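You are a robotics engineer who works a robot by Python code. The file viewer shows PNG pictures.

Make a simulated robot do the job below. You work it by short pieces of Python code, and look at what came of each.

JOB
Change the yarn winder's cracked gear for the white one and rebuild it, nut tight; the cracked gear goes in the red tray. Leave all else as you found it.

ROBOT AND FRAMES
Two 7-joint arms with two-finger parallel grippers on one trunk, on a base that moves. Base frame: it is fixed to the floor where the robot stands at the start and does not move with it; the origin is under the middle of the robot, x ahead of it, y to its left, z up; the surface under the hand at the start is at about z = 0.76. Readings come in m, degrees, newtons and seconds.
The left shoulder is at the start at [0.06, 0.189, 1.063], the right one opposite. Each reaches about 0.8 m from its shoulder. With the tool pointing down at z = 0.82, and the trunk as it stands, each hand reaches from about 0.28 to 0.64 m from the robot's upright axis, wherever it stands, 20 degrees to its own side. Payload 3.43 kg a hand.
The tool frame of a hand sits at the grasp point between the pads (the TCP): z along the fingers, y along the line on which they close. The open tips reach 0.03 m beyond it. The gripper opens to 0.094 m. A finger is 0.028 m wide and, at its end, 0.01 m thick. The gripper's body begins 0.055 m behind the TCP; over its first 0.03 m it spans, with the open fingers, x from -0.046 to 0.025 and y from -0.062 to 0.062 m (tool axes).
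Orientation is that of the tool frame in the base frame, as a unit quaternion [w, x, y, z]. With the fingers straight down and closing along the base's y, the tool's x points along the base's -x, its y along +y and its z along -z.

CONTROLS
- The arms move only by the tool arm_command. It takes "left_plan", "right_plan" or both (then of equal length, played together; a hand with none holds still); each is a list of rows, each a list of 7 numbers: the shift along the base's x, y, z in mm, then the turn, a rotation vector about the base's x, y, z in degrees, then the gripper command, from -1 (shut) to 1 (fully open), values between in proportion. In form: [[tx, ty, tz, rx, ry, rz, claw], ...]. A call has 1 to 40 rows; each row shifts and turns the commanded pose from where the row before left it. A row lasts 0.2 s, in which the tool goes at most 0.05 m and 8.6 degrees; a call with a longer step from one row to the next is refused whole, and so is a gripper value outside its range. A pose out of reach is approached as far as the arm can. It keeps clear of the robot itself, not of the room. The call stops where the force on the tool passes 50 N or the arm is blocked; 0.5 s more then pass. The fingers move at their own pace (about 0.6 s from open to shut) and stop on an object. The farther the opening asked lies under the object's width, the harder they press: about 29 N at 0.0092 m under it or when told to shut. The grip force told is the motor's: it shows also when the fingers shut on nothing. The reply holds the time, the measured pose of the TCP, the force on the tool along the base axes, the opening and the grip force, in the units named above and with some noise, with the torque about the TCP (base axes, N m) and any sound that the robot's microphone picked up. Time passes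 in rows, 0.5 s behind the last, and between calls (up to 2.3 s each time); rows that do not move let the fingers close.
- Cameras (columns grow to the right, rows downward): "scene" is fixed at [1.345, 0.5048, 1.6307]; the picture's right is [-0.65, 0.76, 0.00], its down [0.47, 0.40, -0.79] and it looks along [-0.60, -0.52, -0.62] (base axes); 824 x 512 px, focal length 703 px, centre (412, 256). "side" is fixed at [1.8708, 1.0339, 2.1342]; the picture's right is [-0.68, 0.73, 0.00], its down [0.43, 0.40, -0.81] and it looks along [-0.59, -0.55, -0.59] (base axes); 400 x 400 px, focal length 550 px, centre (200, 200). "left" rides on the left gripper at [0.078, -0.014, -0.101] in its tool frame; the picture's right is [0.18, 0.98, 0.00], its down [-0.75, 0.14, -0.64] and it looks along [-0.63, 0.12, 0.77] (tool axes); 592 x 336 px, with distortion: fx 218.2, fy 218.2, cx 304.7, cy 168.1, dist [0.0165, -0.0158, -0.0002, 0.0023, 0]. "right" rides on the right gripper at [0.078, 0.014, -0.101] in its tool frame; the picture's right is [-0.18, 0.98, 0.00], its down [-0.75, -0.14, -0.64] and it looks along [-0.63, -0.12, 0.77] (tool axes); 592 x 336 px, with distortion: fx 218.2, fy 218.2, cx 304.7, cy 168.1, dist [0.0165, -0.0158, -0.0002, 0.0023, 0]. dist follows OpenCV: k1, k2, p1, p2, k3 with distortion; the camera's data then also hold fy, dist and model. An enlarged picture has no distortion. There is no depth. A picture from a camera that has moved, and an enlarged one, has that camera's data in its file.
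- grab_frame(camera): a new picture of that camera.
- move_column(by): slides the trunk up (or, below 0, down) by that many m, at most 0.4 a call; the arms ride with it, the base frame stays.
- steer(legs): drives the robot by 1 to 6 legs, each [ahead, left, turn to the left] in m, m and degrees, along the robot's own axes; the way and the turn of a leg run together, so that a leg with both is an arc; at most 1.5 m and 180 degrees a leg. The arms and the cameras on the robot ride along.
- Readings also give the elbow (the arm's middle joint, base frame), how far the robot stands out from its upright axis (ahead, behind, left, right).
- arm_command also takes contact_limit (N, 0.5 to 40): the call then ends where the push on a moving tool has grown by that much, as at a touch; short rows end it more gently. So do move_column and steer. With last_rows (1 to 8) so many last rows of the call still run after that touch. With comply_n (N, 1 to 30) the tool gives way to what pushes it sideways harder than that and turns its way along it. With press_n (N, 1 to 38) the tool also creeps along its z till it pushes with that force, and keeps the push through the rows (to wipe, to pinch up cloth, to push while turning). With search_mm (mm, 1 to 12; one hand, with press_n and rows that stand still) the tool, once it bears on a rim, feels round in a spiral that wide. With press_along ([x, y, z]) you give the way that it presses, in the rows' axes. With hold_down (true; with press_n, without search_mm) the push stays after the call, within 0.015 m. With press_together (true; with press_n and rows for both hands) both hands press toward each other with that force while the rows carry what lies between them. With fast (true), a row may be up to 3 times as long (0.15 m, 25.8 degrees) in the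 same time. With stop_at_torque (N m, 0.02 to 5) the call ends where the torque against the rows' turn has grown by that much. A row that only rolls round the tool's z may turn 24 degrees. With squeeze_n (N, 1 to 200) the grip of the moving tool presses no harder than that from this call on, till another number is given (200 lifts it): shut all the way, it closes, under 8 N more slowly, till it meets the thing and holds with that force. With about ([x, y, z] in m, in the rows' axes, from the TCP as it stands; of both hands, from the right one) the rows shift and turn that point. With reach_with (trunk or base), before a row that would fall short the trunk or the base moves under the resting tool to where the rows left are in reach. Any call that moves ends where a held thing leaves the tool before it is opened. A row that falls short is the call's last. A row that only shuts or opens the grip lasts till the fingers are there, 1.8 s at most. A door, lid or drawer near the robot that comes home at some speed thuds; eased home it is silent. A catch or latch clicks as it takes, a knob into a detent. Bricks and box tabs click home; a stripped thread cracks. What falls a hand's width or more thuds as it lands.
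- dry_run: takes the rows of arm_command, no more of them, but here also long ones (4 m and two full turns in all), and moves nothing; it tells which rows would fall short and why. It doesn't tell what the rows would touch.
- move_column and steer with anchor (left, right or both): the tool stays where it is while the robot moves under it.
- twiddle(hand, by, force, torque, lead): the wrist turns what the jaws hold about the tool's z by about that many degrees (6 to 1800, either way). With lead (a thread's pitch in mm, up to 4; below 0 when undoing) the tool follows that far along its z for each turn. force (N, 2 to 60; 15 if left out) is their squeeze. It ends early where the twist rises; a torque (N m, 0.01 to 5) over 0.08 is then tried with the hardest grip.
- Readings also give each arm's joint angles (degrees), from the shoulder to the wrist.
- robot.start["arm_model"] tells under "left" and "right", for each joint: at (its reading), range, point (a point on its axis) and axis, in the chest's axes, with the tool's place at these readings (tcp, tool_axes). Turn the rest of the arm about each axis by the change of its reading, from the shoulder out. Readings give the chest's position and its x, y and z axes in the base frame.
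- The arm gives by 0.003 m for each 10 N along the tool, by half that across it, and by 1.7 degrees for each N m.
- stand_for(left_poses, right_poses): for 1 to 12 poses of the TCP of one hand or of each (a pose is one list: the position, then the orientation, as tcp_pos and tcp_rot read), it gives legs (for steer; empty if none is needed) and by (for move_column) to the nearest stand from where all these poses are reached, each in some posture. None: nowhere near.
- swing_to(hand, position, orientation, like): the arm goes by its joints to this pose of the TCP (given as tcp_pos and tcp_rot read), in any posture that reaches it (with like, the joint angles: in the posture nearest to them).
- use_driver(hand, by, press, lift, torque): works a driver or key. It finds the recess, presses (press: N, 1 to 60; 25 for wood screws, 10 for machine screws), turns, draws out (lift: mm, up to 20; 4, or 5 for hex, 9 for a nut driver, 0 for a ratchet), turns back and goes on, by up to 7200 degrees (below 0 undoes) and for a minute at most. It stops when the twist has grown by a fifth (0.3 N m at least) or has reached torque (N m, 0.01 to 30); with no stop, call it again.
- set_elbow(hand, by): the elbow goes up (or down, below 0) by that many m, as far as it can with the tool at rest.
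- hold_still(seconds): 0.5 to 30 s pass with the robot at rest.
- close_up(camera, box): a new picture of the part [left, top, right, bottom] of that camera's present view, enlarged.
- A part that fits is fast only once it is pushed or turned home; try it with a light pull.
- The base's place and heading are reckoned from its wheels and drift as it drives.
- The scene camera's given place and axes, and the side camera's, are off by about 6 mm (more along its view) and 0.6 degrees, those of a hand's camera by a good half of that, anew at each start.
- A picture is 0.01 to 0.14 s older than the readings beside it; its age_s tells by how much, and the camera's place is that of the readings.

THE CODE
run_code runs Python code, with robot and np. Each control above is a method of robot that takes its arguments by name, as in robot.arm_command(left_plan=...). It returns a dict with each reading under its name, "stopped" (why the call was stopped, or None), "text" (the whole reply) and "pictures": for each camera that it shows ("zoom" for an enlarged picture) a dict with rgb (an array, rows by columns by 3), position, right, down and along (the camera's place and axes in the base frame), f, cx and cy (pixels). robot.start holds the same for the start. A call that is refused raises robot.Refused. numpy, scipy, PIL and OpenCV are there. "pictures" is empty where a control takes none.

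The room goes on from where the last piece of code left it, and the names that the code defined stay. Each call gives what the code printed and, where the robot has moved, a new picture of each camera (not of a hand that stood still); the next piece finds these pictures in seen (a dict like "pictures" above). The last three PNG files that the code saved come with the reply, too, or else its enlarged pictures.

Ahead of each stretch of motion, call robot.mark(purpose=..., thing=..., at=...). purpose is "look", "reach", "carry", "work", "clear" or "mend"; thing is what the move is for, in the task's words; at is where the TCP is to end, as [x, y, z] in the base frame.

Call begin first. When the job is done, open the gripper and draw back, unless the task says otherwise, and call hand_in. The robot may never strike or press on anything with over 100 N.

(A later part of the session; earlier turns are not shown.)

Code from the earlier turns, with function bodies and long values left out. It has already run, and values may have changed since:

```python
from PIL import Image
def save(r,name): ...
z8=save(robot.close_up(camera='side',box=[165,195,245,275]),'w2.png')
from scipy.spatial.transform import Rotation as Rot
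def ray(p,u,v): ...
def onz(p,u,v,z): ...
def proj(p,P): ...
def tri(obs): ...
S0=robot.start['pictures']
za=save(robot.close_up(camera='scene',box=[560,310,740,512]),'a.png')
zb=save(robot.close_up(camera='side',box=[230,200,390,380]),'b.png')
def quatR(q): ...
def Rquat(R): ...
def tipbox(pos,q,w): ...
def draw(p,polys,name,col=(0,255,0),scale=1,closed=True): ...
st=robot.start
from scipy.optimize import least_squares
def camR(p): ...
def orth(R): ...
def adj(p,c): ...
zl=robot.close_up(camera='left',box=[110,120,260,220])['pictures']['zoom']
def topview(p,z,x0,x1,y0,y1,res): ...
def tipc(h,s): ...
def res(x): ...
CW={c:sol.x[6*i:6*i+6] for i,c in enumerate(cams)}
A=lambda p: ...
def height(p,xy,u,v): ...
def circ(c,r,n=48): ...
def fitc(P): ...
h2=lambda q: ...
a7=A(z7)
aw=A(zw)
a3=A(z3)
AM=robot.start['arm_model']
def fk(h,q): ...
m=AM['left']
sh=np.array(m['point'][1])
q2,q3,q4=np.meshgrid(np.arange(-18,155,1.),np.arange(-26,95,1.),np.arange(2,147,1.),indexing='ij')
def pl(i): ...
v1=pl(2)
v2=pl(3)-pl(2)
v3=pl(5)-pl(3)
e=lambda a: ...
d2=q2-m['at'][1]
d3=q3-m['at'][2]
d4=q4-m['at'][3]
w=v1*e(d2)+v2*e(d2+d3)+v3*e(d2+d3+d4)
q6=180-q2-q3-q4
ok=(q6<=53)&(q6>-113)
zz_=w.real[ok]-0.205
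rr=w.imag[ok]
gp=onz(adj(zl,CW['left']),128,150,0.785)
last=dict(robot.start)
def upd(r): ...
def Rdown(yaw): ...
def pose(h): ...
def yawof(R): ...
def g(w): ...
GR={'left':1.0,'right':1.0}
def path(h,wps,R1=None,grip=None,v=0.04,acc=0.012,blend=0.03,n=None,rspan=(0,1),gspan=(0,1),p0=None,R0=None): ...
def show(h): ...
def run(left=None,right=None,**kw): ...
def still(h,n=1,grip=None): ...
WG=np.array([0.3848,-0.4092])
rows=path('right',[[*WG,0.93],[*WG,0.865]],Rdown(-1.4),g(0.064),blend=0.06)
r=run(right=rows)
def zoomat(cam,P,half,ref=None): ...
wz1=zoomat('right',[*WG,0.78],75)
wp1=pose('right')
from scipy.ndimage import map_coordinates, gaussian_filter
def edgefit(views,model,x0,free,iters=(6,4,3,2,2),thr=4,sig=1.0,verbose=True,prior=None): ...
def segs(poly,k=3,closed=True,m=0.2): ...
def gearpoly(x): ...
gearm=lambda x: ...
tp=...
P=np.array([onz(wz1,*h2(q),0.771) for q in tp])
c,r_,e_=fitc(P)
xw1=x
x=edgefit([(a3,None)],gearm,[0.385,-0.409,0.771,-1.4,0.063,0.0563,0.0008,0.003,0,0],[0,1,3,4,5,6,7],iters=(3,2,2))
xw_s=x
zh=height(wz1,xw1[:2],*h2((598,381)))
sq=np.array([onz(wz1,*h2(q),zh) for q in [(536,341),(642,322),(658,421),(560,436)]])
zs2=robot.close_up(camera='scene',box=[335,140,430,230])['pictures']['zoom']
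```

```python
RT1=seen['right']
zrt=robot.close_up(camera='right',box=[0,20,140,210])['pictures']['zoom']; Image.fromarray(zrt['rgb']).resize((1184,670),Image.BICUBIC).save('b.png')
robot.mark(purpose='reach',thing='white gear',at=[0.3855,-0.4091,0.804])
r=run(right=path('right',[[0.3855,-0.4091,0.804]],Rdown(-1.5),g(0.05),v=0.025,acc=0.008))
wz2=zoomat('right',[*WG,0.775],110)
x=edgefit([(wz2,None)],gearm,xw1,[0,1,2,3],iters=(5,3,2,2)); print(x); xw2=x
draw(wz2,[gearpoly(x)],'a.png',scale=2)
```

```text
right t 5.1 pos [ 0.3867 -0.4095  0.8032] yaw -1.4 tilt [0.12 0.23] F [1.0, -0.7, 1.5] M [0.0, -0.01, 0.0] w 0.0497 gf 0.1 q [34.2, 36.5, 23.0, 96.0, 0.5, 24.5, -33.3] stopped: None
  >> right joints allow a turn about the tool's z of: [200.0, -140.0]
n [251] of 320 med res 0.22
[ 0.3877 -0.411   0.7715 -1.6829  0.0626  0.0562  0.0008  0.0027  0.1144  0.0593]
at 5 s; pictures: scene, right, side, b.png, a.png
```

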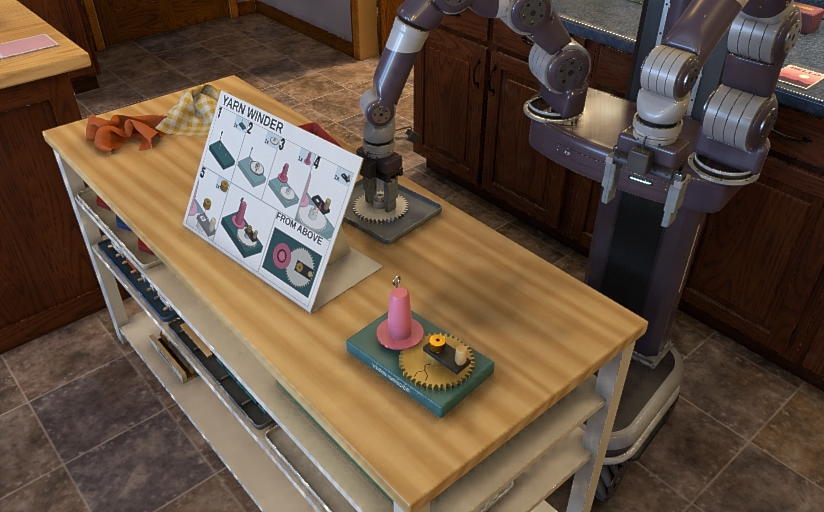

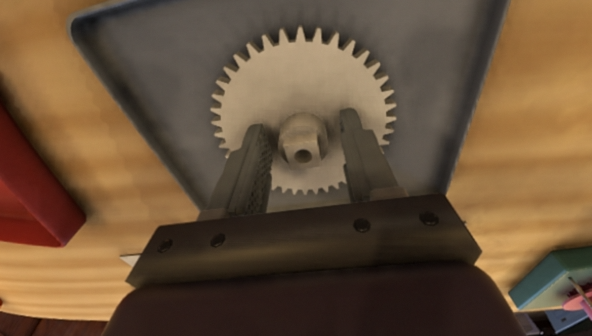

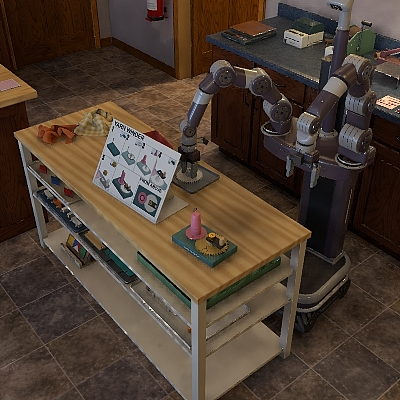

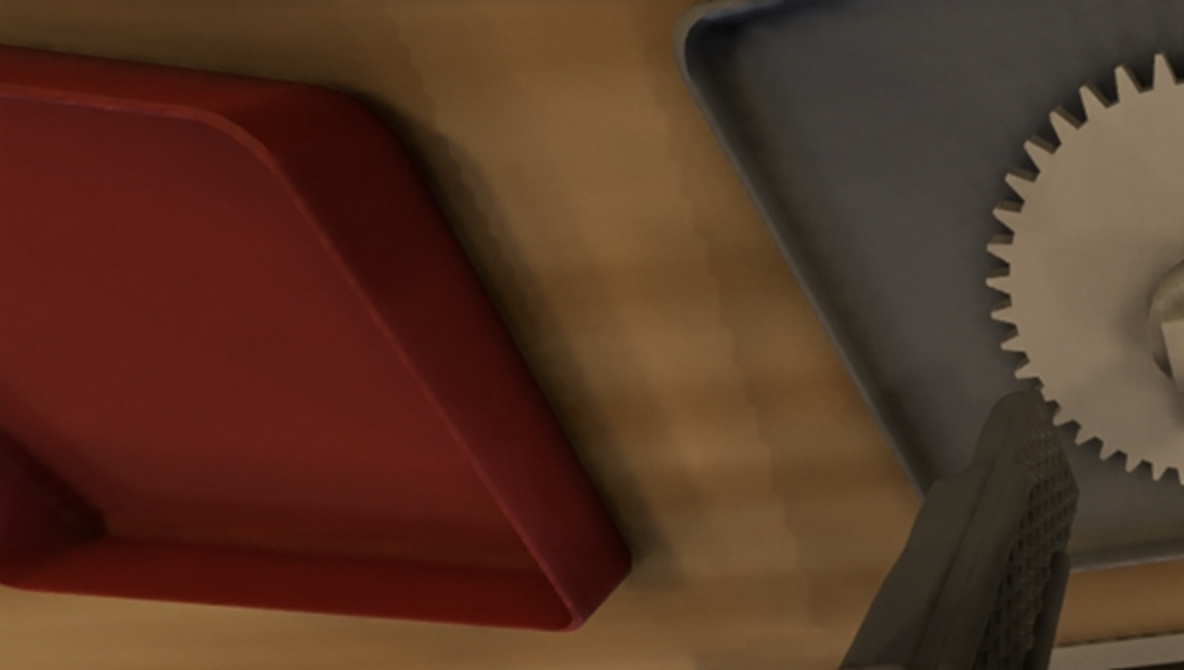

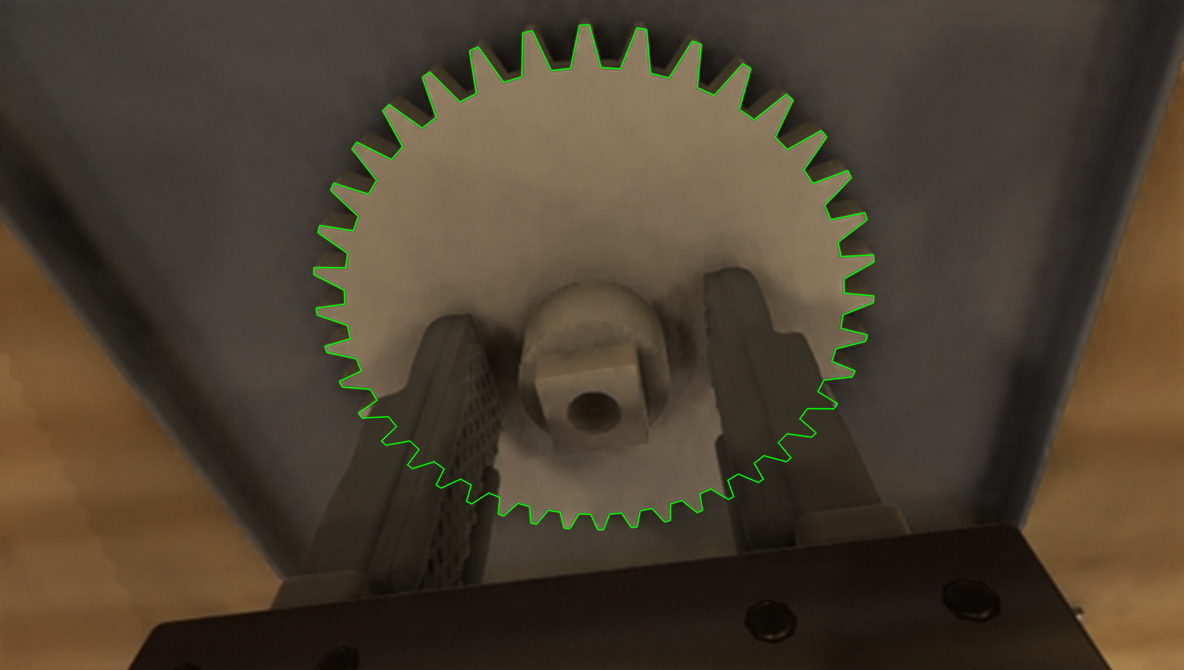

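```python
for i in range(5):
    r=robot.grab_frame(camera='right'); p=r['pictures']['right']
    print(p['position'],p['along'],p['right'],[ (k,r[k]) for k in r if k in('t','right_tcp_pos','right_tcp_rot','right_contact_force')])
print(r.keys(), r['text'])
print(wz2['position'],wz2['along'],wz1['position'],wz1['along'])
print(seen['right']['position'])
def campose_tool(p,ps): 
    t,R=ps; return R.T@(np.array(p['position'])-t), R.T@camR(p)
print(campose_tool(wz1,wp1)); print(campose_tool(wz2,pose('right'))); print(campose_tool(S0['right'],(np.array(st['right_tcp_pos']),quatR(st['right_tcp_rot']))))
zs3=robot.close_up(camera='scene',box=[335,140,430,230])['pictures']['zoom']
draw(A(zs3),[gearpoly(xw_s)]+tipbox(last['right_tcp_pos'],last['right_tcp_rot'],0.0497),'b.png',scale=2)
print(edgefit([(A(zs3),None)],gearm,xw_s,[0,1,3],iters=(3,2,2)))
```

```text
[ 0.3103 -0.3938  0.9042] [ 0.6282 -0.1312 -0.767 ] [0.2082 0.9781 0.0032] []
[ 0.3103 -0.3938  0.9042] [ 0.6282 -0.1312 -0.767 ] [0.2082 0.9781 0.0032] []
[ 0.3103 -0.3938  0.9042] [ 0.6282 -0.1312 -0.767 ] [0.2082 0.9781 0.0032] []
[ 0.3103 -0.3938  0.9042] [ 0.6282 -0.1312 -0.767 ] [0.2082 0.9781 0.0032] []
[ 0.3103 -0.3938  0.9042] [ 0.6282 -0.1312 -0.767 ] [0.2082 0.9781 0.0032] []
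dict_keys(['stopped', 'text', 'taken', 'pictures']) taken
[ 0.3103 -0.3938  0.9042] [ 0.6282 -0.1312 -0.767 ] [ 0.3064 -0.391   0.9665] [ 0.6266 -0.1335 -0.7678]
[ 0.3103 -0.3938  0.9042]
(array([ 0.0785,  0.0156, -0.0997]), array([[-0.183 , -0.7538, -0.6312],
       [ 0.9831, -0.1396, -0.1184],
       [ 0.0011, -0.6421,  0.7665]]))
(array([ 0.0766,  0.0143, -0.1011]), array([[-0.1847, -0.7547, -0.6297],
       [ 0.9828, -0.141 , -0.1192],
       [ 0.0011, -0.6407,  0.7678]]))
(array([ 0.0768,  0.0145, -0.1014]), array([[-0.1842, -0.7552, -0.6291],
       [ 0.9829, -0.1412, -0.1182],
       [ 0.0004, -0.6401,  0.7682]]))
n [269] of 320 med res 0.25
[ 0.385  -0.4095  0.771  -1.363   0.0625  0.056   0.0008  0.0027  0.      0.    ]
at 5 s; pictures: b.png
```

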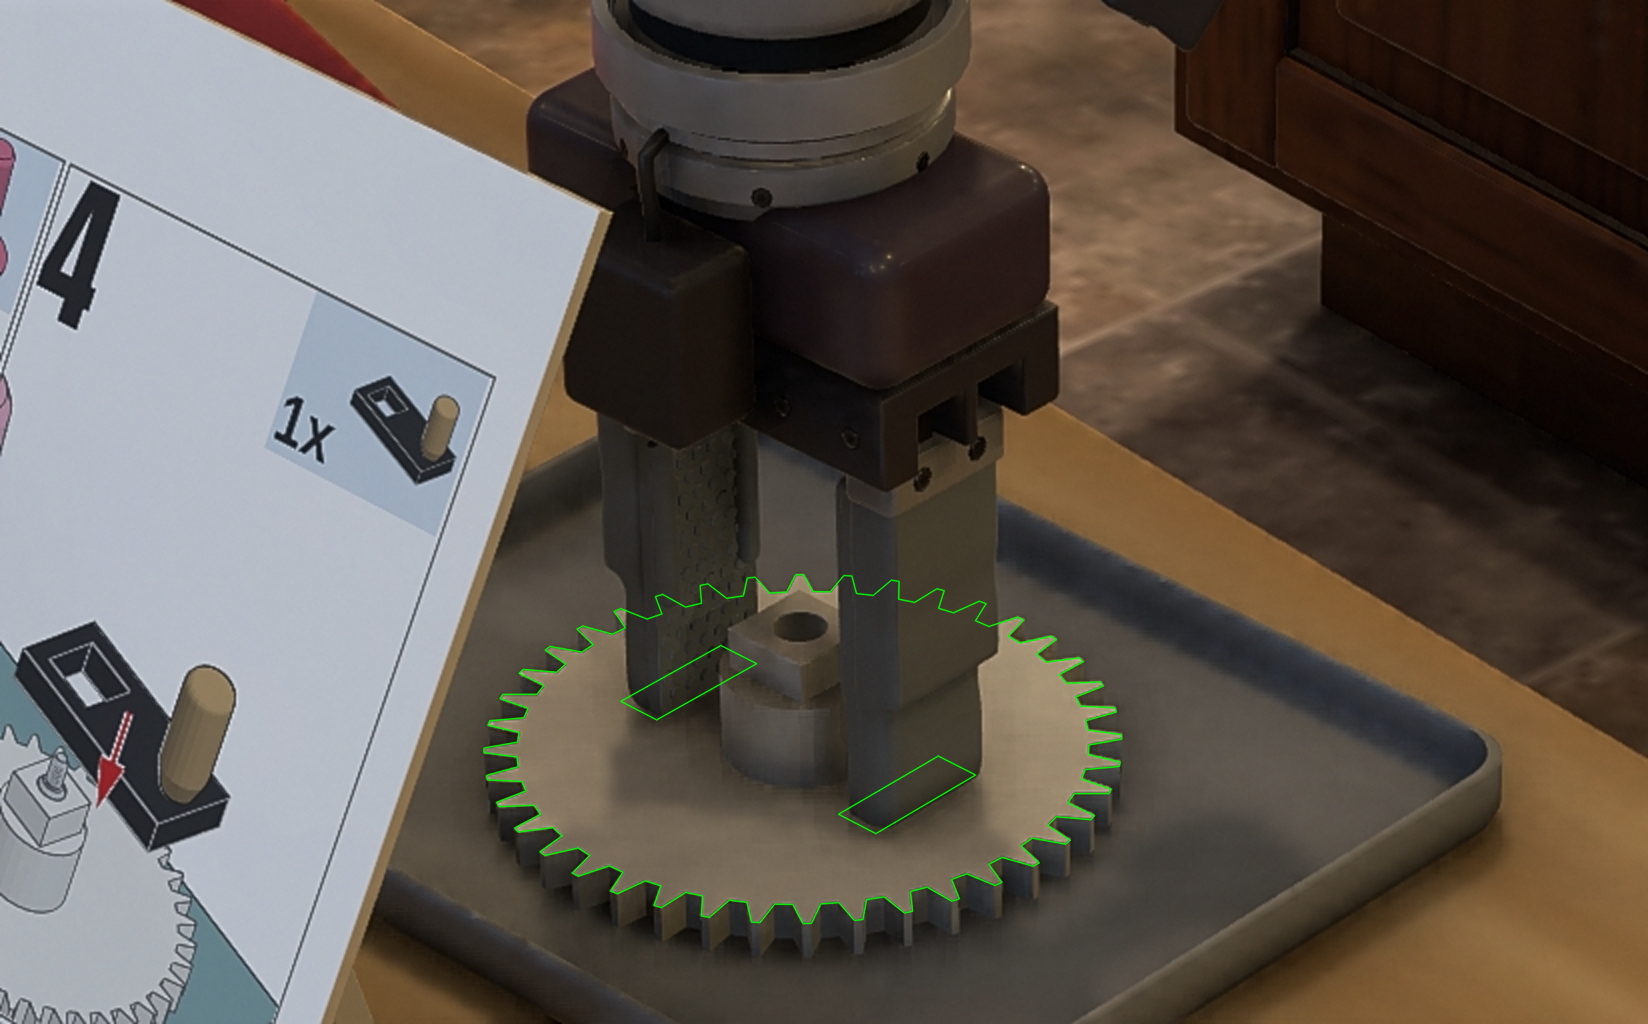

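```python
robot.mark(purpose='reach',thing='white gear',at=[0.3855,-0.4091,0.804])
r=run(right=still('right',1,-1.0))
if 0.026<last['right_gripper_width']<0.034:
    robot.mark(purpose='carry',thing='white gear',at=[0.3855,-0.4091,0.924])
    r=upd(robot.move_column(by=0.12)); show('right'); show('left'); print(r['text'])
MT={'right':(np.array([0.078,0.014,-0.101]),orth(np.array([[-0.184,0.9829,0.0007],[-0.7548,-0.1408,-0.6408],[-0.6298,-0.1186,0.7677]]).T))}
Mi=np.diag([1.,-1,1]); MT['left']=(Mi@MT['right'][0],Mi@MT['right'][1]@np.diag([-1.,1,1]))
print(campose_tool(S0['left'],(np.array(st['left_tcp_pos']),quatR(st['left_tcp_rot']))),MT['left'])
CH={'left':np.zeros(6),'right':np.zeros(6)}
def hcam(h,p,ps):
    """picture p of hand h, placed by the tool pose ps and the (corrected) mount"""
    t,R=ps; q=dict(p); q['position']=t+R@MT[h][0]; C=R@MT[h][1]; q['right'],q['down'],q['along']=C[:,0],C[:,1],C[:,2]
    return adj(q,CH[h])
ID=(np.zeros(3),Rdown(0))
wz3=robot.close_up(camera='right',box=[140,10,470,200])['pictures']['zoom']
pt=hcam('right',wz3,ID)
x=edgefit([(pt,None)],gearm,[0,0,-0.032,0,0.0626,0.0562,0.0008,0.0027,0,0],[0,1,2,3,8,9],iters=(6,4,3,2,2)); print(x); xheld=x
draw(pt,[gearpoly(x)],'a.png',scale=2)
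```

```text
right t 5.7 pos [ 0.3856 -0.4091  0.803 ] yaw -1.4 tilt [0.12 0.23] F [0.7, -0.4, 0.3] M [0.04, -0.01, 0.02] w 0.0309 gf 29.2 q [34.2, 36.5, 23.0, 96.0, 0.5, 24.4, -33.3] stopped: None
  >> right joints allow a turn about the tool's z of: [200.0, -140.0]
right t 7.6 pos [ 0.3857 -0.4102  0.9222] yaw -1.4 tilt [0.12 0.34] F [0.8, -0.5, -1.8] M [0.01, 0.0, 0.03] w 0.0309 gf 28.7 q [34.3, 36.9, 22.1, 96.6, 0.5, 24.4, -33.4] stopped: None
left t 7.6 pos [0.383  0.1599 1.1506] yaw -0.0 tilt [-0.23  0.  ] F [0.3, 0.1, -0.3] M [0.0, -0.01, 0.02] w 0.0941 gf 0.0 q [-5.0, 2.8, 11.8, 111.0, 0.0, 54.5, 4.9] stopped: None
t: 7.6
left_tcp_pos: [0.383, 0.1599, 1.1506]
left_tcp_rot: [-0.002, 0.0, 1.0, 0.0]
left_contact_force: [0.3, 0.1, -0.3]
left_moment: [0.0, -0.01, 0.02]
left_gripper_width: 0.0941
left_grip_force: 0.0
left_joint angles: [-5.0, 2.8, 11.8, 111.0, 0.0, 54.5, 4.9]
left_elbow: [0.1393, 0.1804, 1.487]
right_tcp_pos: [0.3857, -0.4102, 0.9222]
right_tcp_rot: [0.001, 0.012, 1.0, 0.003]
right_contact_force: [0.8, -0.5, -1.8]
right_moment: [0.01, 0.0, 0.03]
right_gripper_width: 0.0309
right_grip_force: 28.7
right_joint angles: [34.3, 36.9, 22.1, 96.6, 0.5, 24.4, -33.4]
right_elbow: [0.2636, -0.3304, 1.362]
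trunk travel left (down, up): [-0.755, 0.235]
robot x, y, heading: [0.0004, 0.0, -0.1]
stands out: [0.44, 0.23, 0.259, 0.463]
chest position: [0.0018, -0.0014, 1.1823]
chest axes: [[1.0, 0.0, -0.0016], [0.0, 1.0, 0.0009], [0.0016, -0.0009, 1.0]]
(array([ 0.0772, -0.0151, -0.1006]), array([[ 0.1842, -0.752 , -0.6328],
       [ 0.9829,  0.1418,  0.1175],
       [ 0.0013, -0.6437,  0.7653]])) (array([ 0.078, -0.014, -0.101]), array([[ 0.184 , -0.7547, -0.6297],
       [ 0.9829,  0.1408,  0.1185],
       [-0.0008, -0.6408,  0.7677]]))
n [234] of 320 med res 0.24
[-0.0002 -0.0015 -0.0318 -0.299   0.0626  0.0562  0.0008  0.0027 -0.1492  0.2742]
at 8 s; pictures: scene, right, left, side, a.png
```

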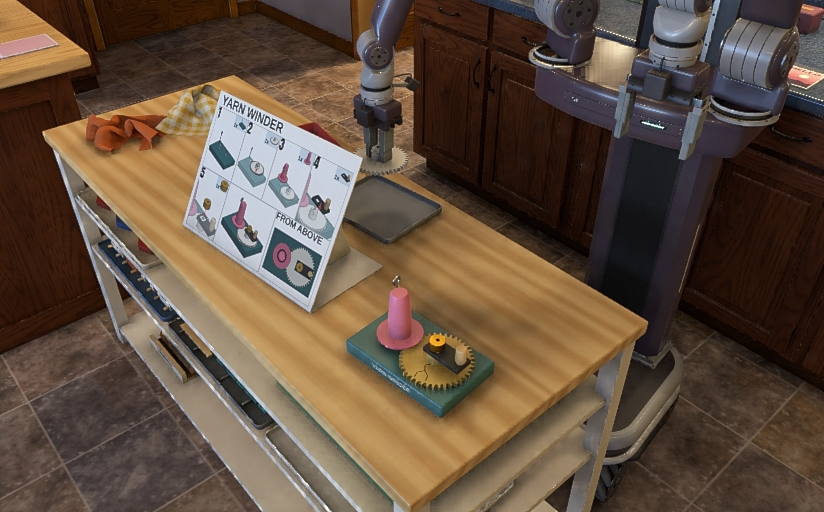

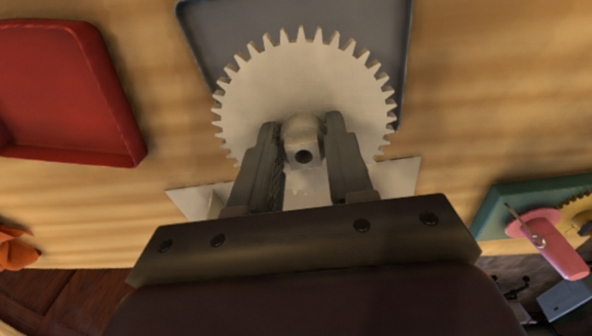

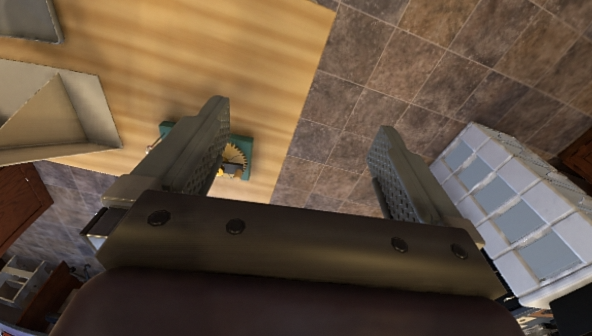

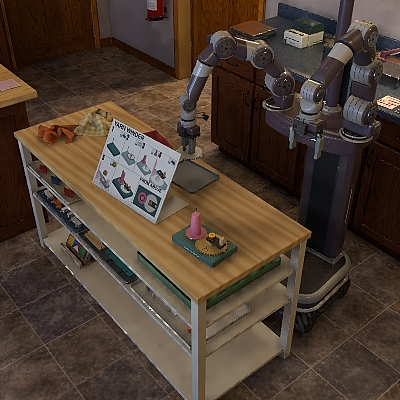

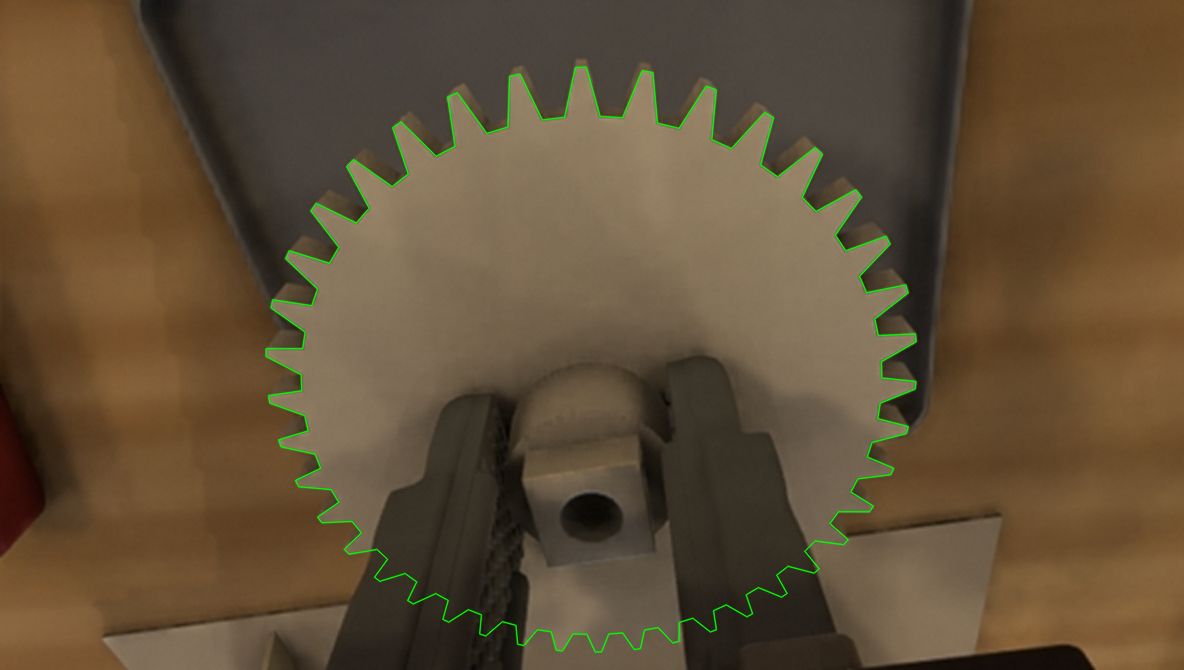

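```python
RT2=seen['right']; RT2pose=pose('right')
zrt2=robot.close_up(camera='right',box=[0,5,160,185])['pictures']['zoom']
robot.mark(purpose='carry',thing='white gear',at=[0.29,0.12,0.92])
r=upd(robot.steer(legs=[[-0.01,0.21,0],[0,0.345*np.radians(97.5),-97.5],[0.0,0.30,0]])); print(r['text'])
```

```text
t: 15.2
left_tcp_pos: [0.7818, 0.1175, 1.151]
left_tcp_rot: [0.0, 0.747, 0.665, 0.001]
left_contact_force: [0.0, 0.6, -0.2]
left_moment: [-0.02, -0.03, 0.04]
left_gripper_width: 0.0941
left_grip_force: 0.1
left_joint angles: [-5.0, 2.7, 11.8, 111.0, 0.1, 54.5, 4.9]
left_elbow: [0.8307, 0.3532, 1.4862]
right_tcp_pos: [0.2164, 0.1786, 0.9229]
right_tcp_rot: [0.0, 0.755, 0.655, 0.0]
right_contact_force: [-0.8, -0.1, -1.3]
right_moment: [0.0, 0.0, 0.01]
right_gripper_width: 0.0309
right_grip_force: 28.9
right_joint angles: [34.0, 36.7, 22.2, 96.8, -0.2, 24.2, -32.5]
right_elbow: [0.3138, 0.2869, 1.3603]
trunk travel left (down, up): [-0.754, 0.236]
robot x, y, heading: [0.6694, 0.5141, -96.6]
stands out: [0.44, 0.255, 0.267, 0.463]
chest position: [0.6668, 0.5134, 1.1818]
chest axes: [[-0.1165, -0.9932, -0.0014], [0.9932, -0.1165, 0.0026], [-0.0028, -0.0011, 1.0]]
cut short: leg 2
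at 15 s; pictures: scene, right, left, side, 045_zoom.png
```

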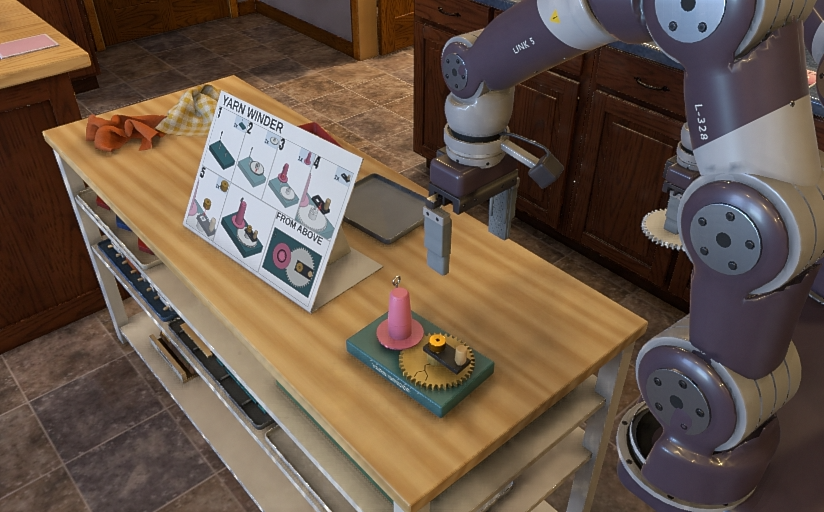

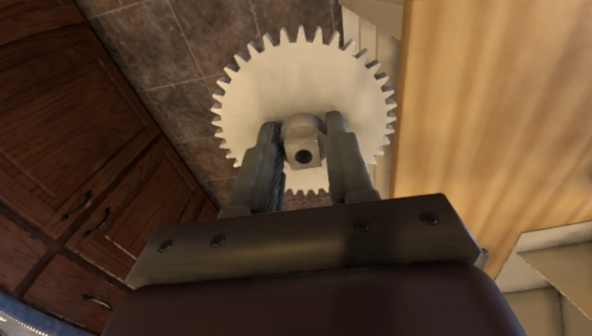

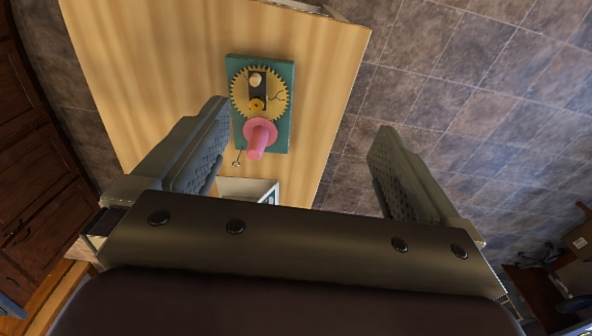

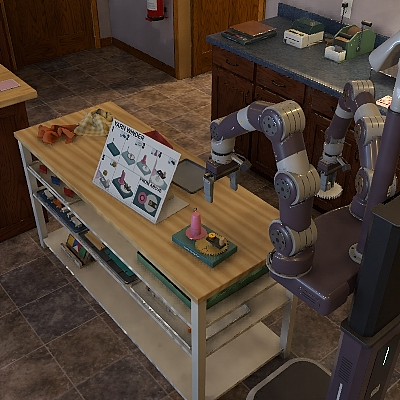

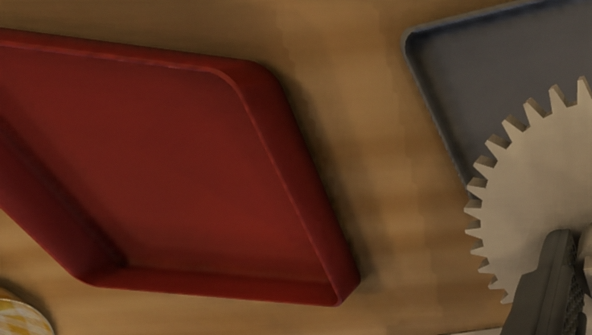

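```python
print(r['stopped'])
lz=robot.close_up(camera='left',box=[200,45,320,175])['pictures']['zoom']
lp=hcam('left',lz,pose('left'))
Image.fromarray(lz['rgb']).resize((1184,670),Image.BICUBIC).save('a.png')
zs4=robot.close_up(camera='scene',box=[415,180,530,285])['pictures']['zoom']
draw(A(zs4),tipbox(last['left_tcp_pos'],last['left_tcp_rot'],0.094),'b.png',scale=1)
l0=hcam('left',seen['left'],pose('left'))
print('nut',onz(l0,257,105,0.836),'B',onz(l0,372,28,0.759),'edge',onz(l0,252,0,0.759))
zs5=robot.close_up(camera='side',box=[200,310,380,400])['pictures']['zoom']; Image.fromarray(zs5['rgb']).resize((800,800),Image.BICUBIC).save('c.png')
x=edgefit([(a7,None)],gearm,[0.6876,-0.001,0.793,-2.2,0.0626,0.0562,0.0008,0.0027,0,0],[0,1,3,4,5],iters=(3,2,2)); print(x); xg_s=x
```

```text
None
nut [0.6952 0.0081 0.836 ] B [0.91   0.1429 0.759 ] edge [0.6847 0.1706 0.759 ]
n [268] of 320 med res 0.25
[ 0.6876 -0.0009  0.793  -2.2195  0.0629  0.0564  0.0008  0.0027  0.      0.    ]
at 15 s; pictures: a.png, b.png, c.png
```

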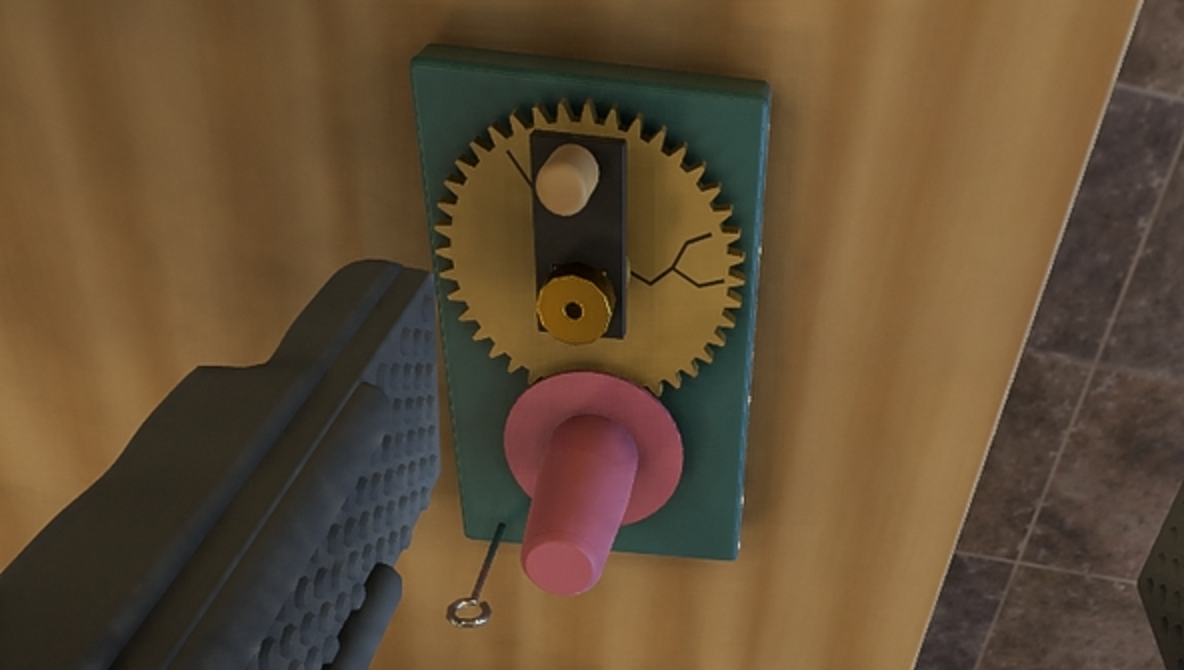

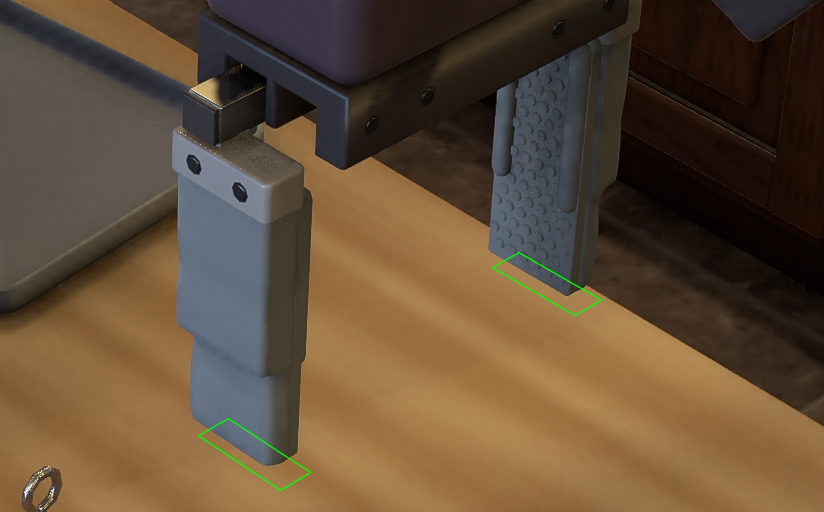

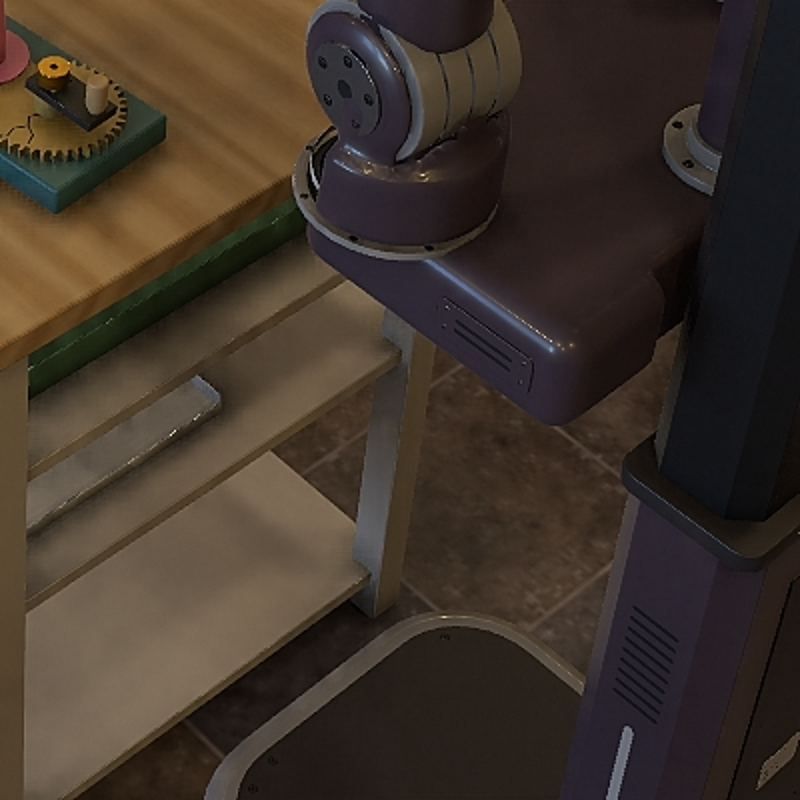

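```python
robot.mark(purpose='reach',thing='yarn winder',at=[0.85,0.063,1.15])
r=upd(robot.steer(legs=[[0.045,0.075,0]])); print(r['text'],r['stopped'])
lz=robot.close_up(camera='left',box=[140,20,290,165])['pictures']['zoom']
lp=hcam('left',lz,pose('left'))
Image.fromarray(lz['rgb']).resize((1184,670),Image.BICUBIC).save('a.png')
```

```text
t: 16.9
left_tcp_pos: [0.8508, 0.0637, 1.1524]
left_tcp_rot: [0.0, 0.748, 0.664, 0.0]
left_contact_force: [-0.4, 0.2, 1.5]
left_moment: [-0.01, 0.01, -0.02]
left_gripper_width: 0.0941
left_grip_force: 0.0
left_joint angles: [-5.0, 2.6, 11.8, 111.1, 0.0, 54.5, 4.9]
left_elbow: [0.9027, 0.301, 1.4842]
right_tcp_pos: [0.2858, 0.1266, 0.9223]
right_tcp_rot: [0.0, 0.756, 0.654, 0.0]
right_contact_force: [-0.5, 0.5, -0.8]
right_moment: [-0.01, -0.05, 0.0]
right_gripper_width: 0.0309
right_grip_force: 29.3
right_joint angles: [34.1, 36.7, 22.2, 96.9, -0.2, 24.1, -32.5]
right_elbow: [0.3813, 0.2336, 1.3605]
trunk travel left (down, up): [-0.754, 0.236]
robot x, y, heading: [0.7381, 0.4658, -96.9]
stands out: [0.439, 0.247, 0.258, 0.461]
chest position: [0.7363, 0.4608, 1.1819]
chest axes: [[-0.1184, -0.993, -0.001], [0.993, -0.1184, 0.0013], [-0.0015, -0.0008, 1.0]] None
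at 17 s; pictures: scene, right, left, side, a.png
```

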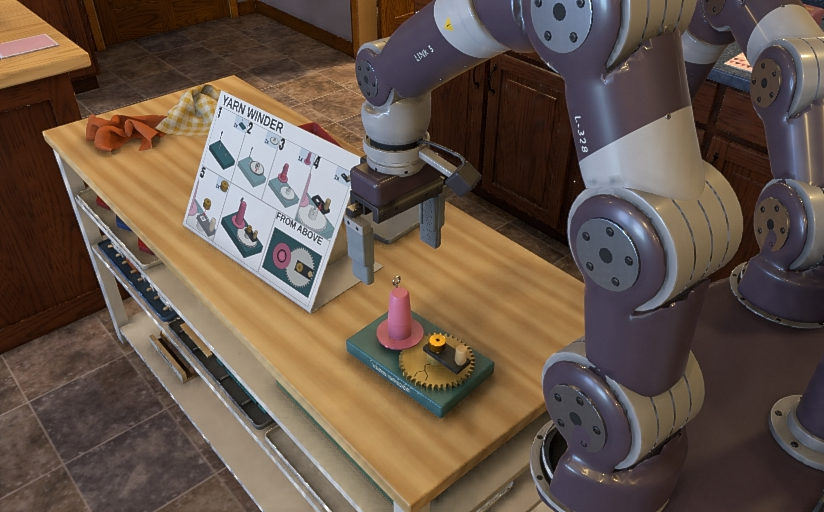

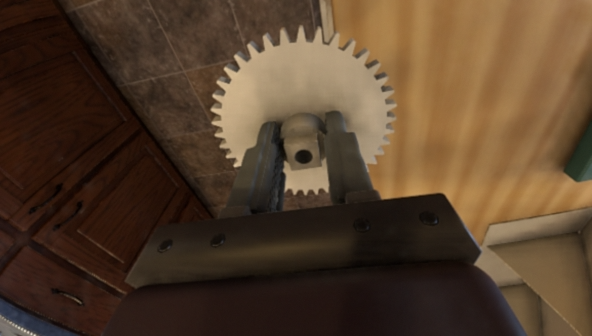

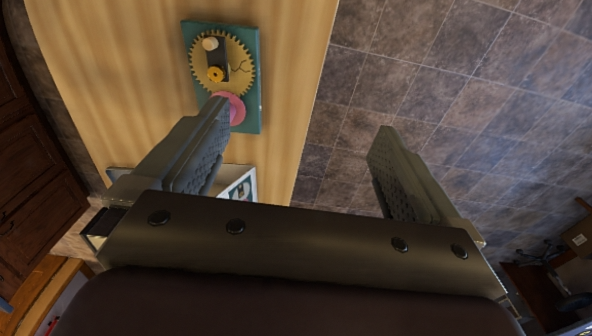

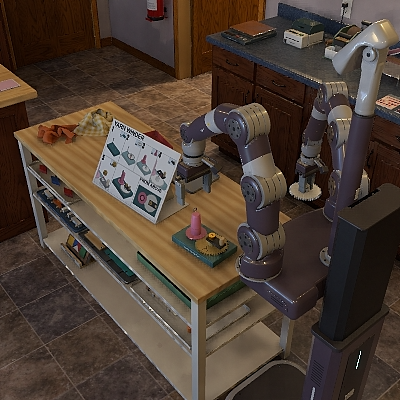

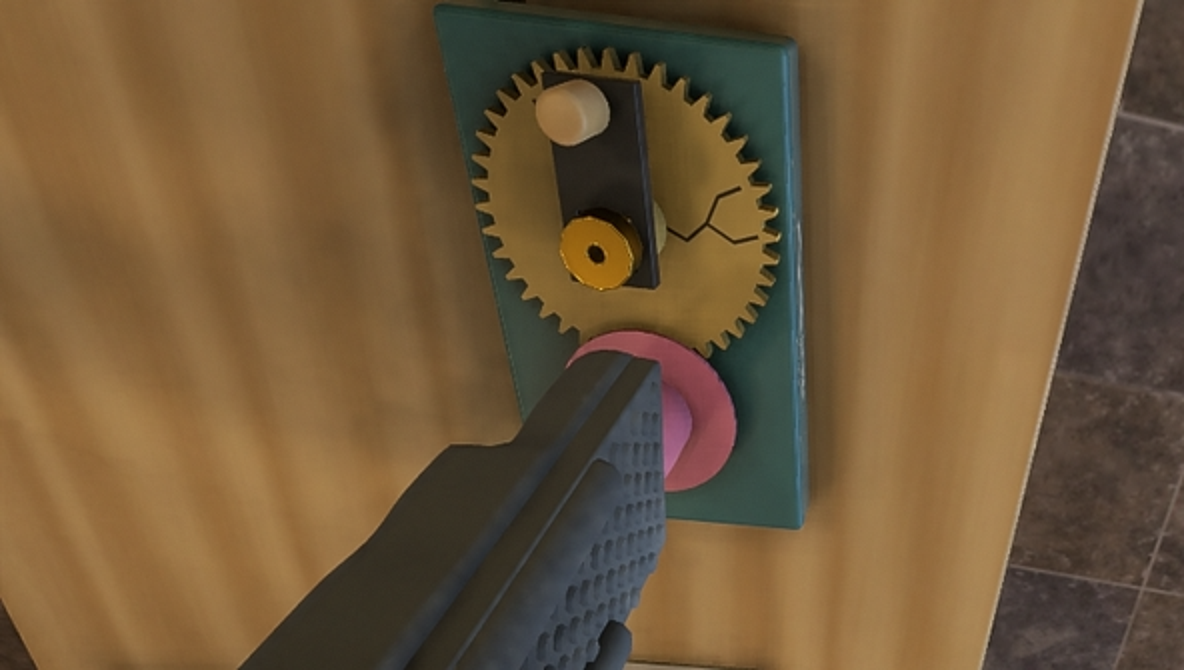

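```python
n0=onz(lp,*h2((595,254)),0.836); print('nut',n0)
xg=xg_s.copy(); xg[:2]=n0[:2]
best=None
for ph in (-5,-2.2,1):
    xg[3]=ph; x=edgefit([(lp,None)],gearm,xg,[0,1,2,3],iters=(5,3,2,2)); print(x)
xg[3]=-2.2; x=edgefit([(lp,None)],gearm,xg,[0,1,2,3],iters=(5,3,2,2)); LV=[(lz,pose('left'))]
G0=(x[:2]+n0[:2])/2
rows=path('left',[[*G0,0.99],[*G0,0.905]],Rdown(-92.2),g(0.05),blend=0.06)
print(len(rows),robot.dry_run(left_plan=rows)['text'])
draw(lp,[gearpoly(x)],'a.png',scale=2)
```

```text
nut [0.6907 0.0072 0.836 ]
n [272] of 320 med res 0.25
[ 0.6941  0.0098  0.8015 -2.1426  0.0629  0.0564  0.0008  0.0027  0.      0.    ]
n [272] of 320 med res 0.25
[ 0.6942  0.0098  0.8016 -2.1409  0.0629  0.0564  0.0008  0.0027  0.      0.    ]
n [272] of 320 med res 0.25
[ 0.6941  0.0098  0.8015 -2.1412  0.0629  0.0564  0.0008  0.0027  0.      0.    ]
n [272] of 320 med res 0.25
11 every row is in reach
at 17 s; pictures: scene, side, a.png
```

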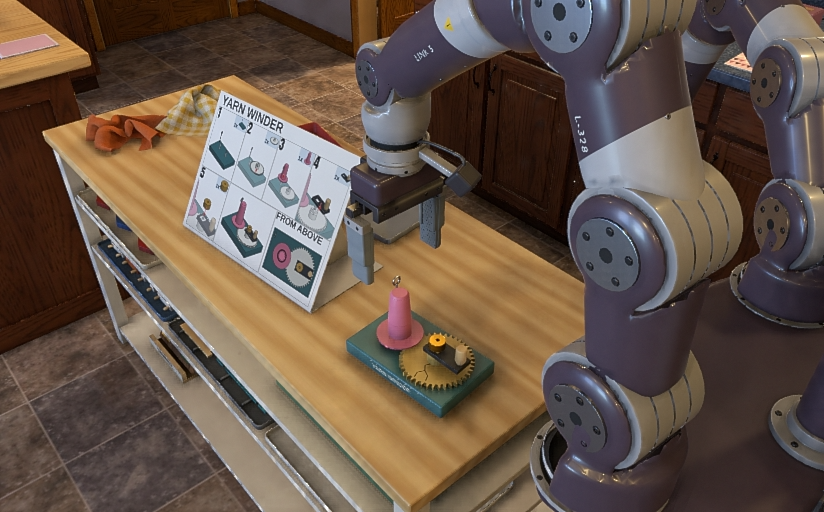

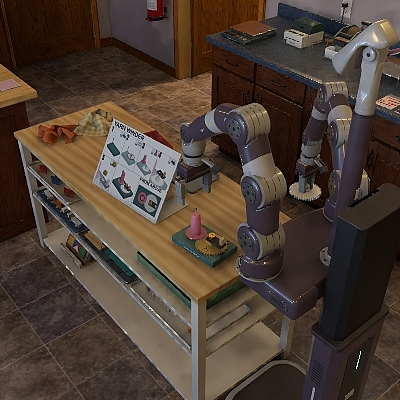

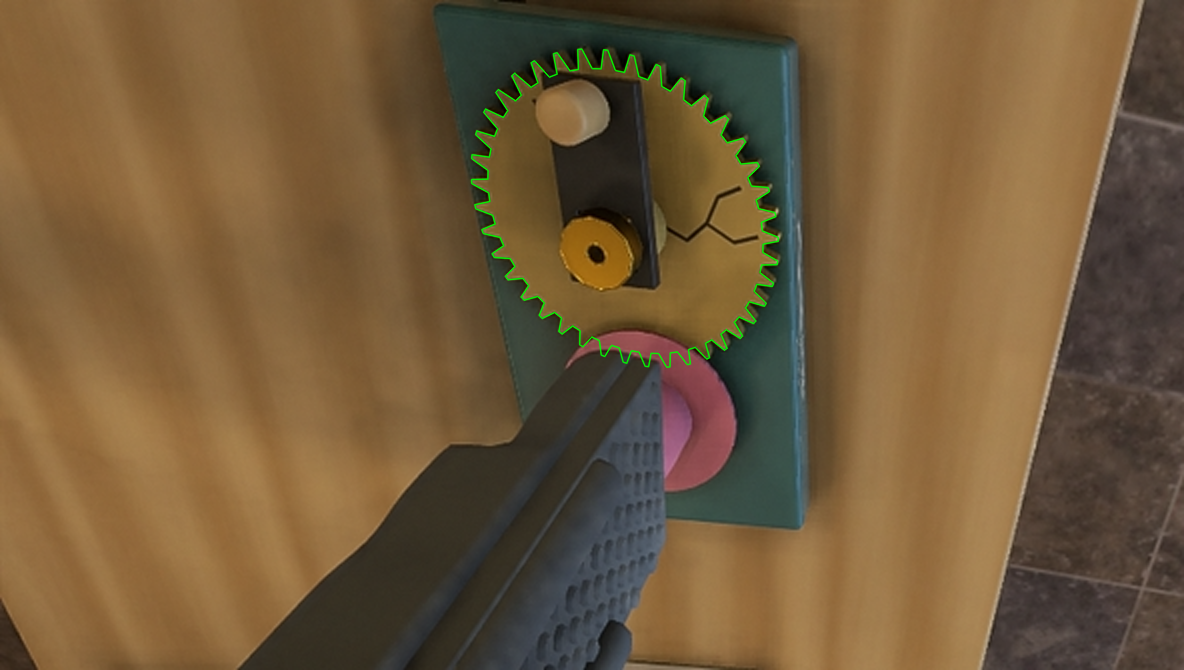

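```python
robot.mark(purpose='reach',thing='nut',at=[*G0,0.854])
r=run(left=rows); CMD={'left':np.array([*G0,0.905])}
lz2=robot.close_up(camera='left',box=[170,15,440,200])['pictures']['zoom']
lp=hcam('left',lz2,pose('left')); LV.append((lz2,pose('left')))
xg=xg_s.copy(); xg[:2]=G0; xg[2]=0.798
x=edgefit([(lp,None)],gearm,xg,[0,1,2,3],iters=(8,5,3,2,2)); print(x)
x=edgefit([(lp,None)],gearm,x,[0,1,2,3,8,9],iters=(2,2)); print(x); xl2=x
draw(lp,[gearpoly(x)]+tipbox(last['left_tcp_pos'],last['left_tcp_rot'],0.05),'a.png',scale=2)
zs6=robot.close_up(camera='scene',box=[380,265,500,375])['pictures']['zoom']
sh_=np.array([0.006,0.009,0])
draw(A(zs6),tipbox(np.array(last['left_tcp_pos'])-sh_,last['left_tcp_rot'],0.05),'b.png',scale=2)
```

```text
left t 20.8 pos [0.6951 0.0104 0.9043] yaw -92.1 tilt [0. 0.] F [-0.1, 0.5, -1.5] M [0.02, -0.02, 0.0] w 0.0502 gf 0.1 q [-24.3, 43.7, 21.9, 85.6, 0.2, 28.7, 28.9] stopped: None
  >> left joints allow a turn about the tool's z of: [200.0, -140.0]
n [93] of 320 med res 0.66
[ 0.6925  0.0045  0.7866 -2.4921  0.0629  0.0564  0.0008  0.0027  0.      0.    ]
n [88] of 320 med res 0.63
[ 0.6922  0.0041  0.7862 -2.5781  0.0629  0.0564  0.0008  0.0027 -0.7151 -0.5258]
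at 21 s; pictures: scene, left, side, a.png, b.png
```

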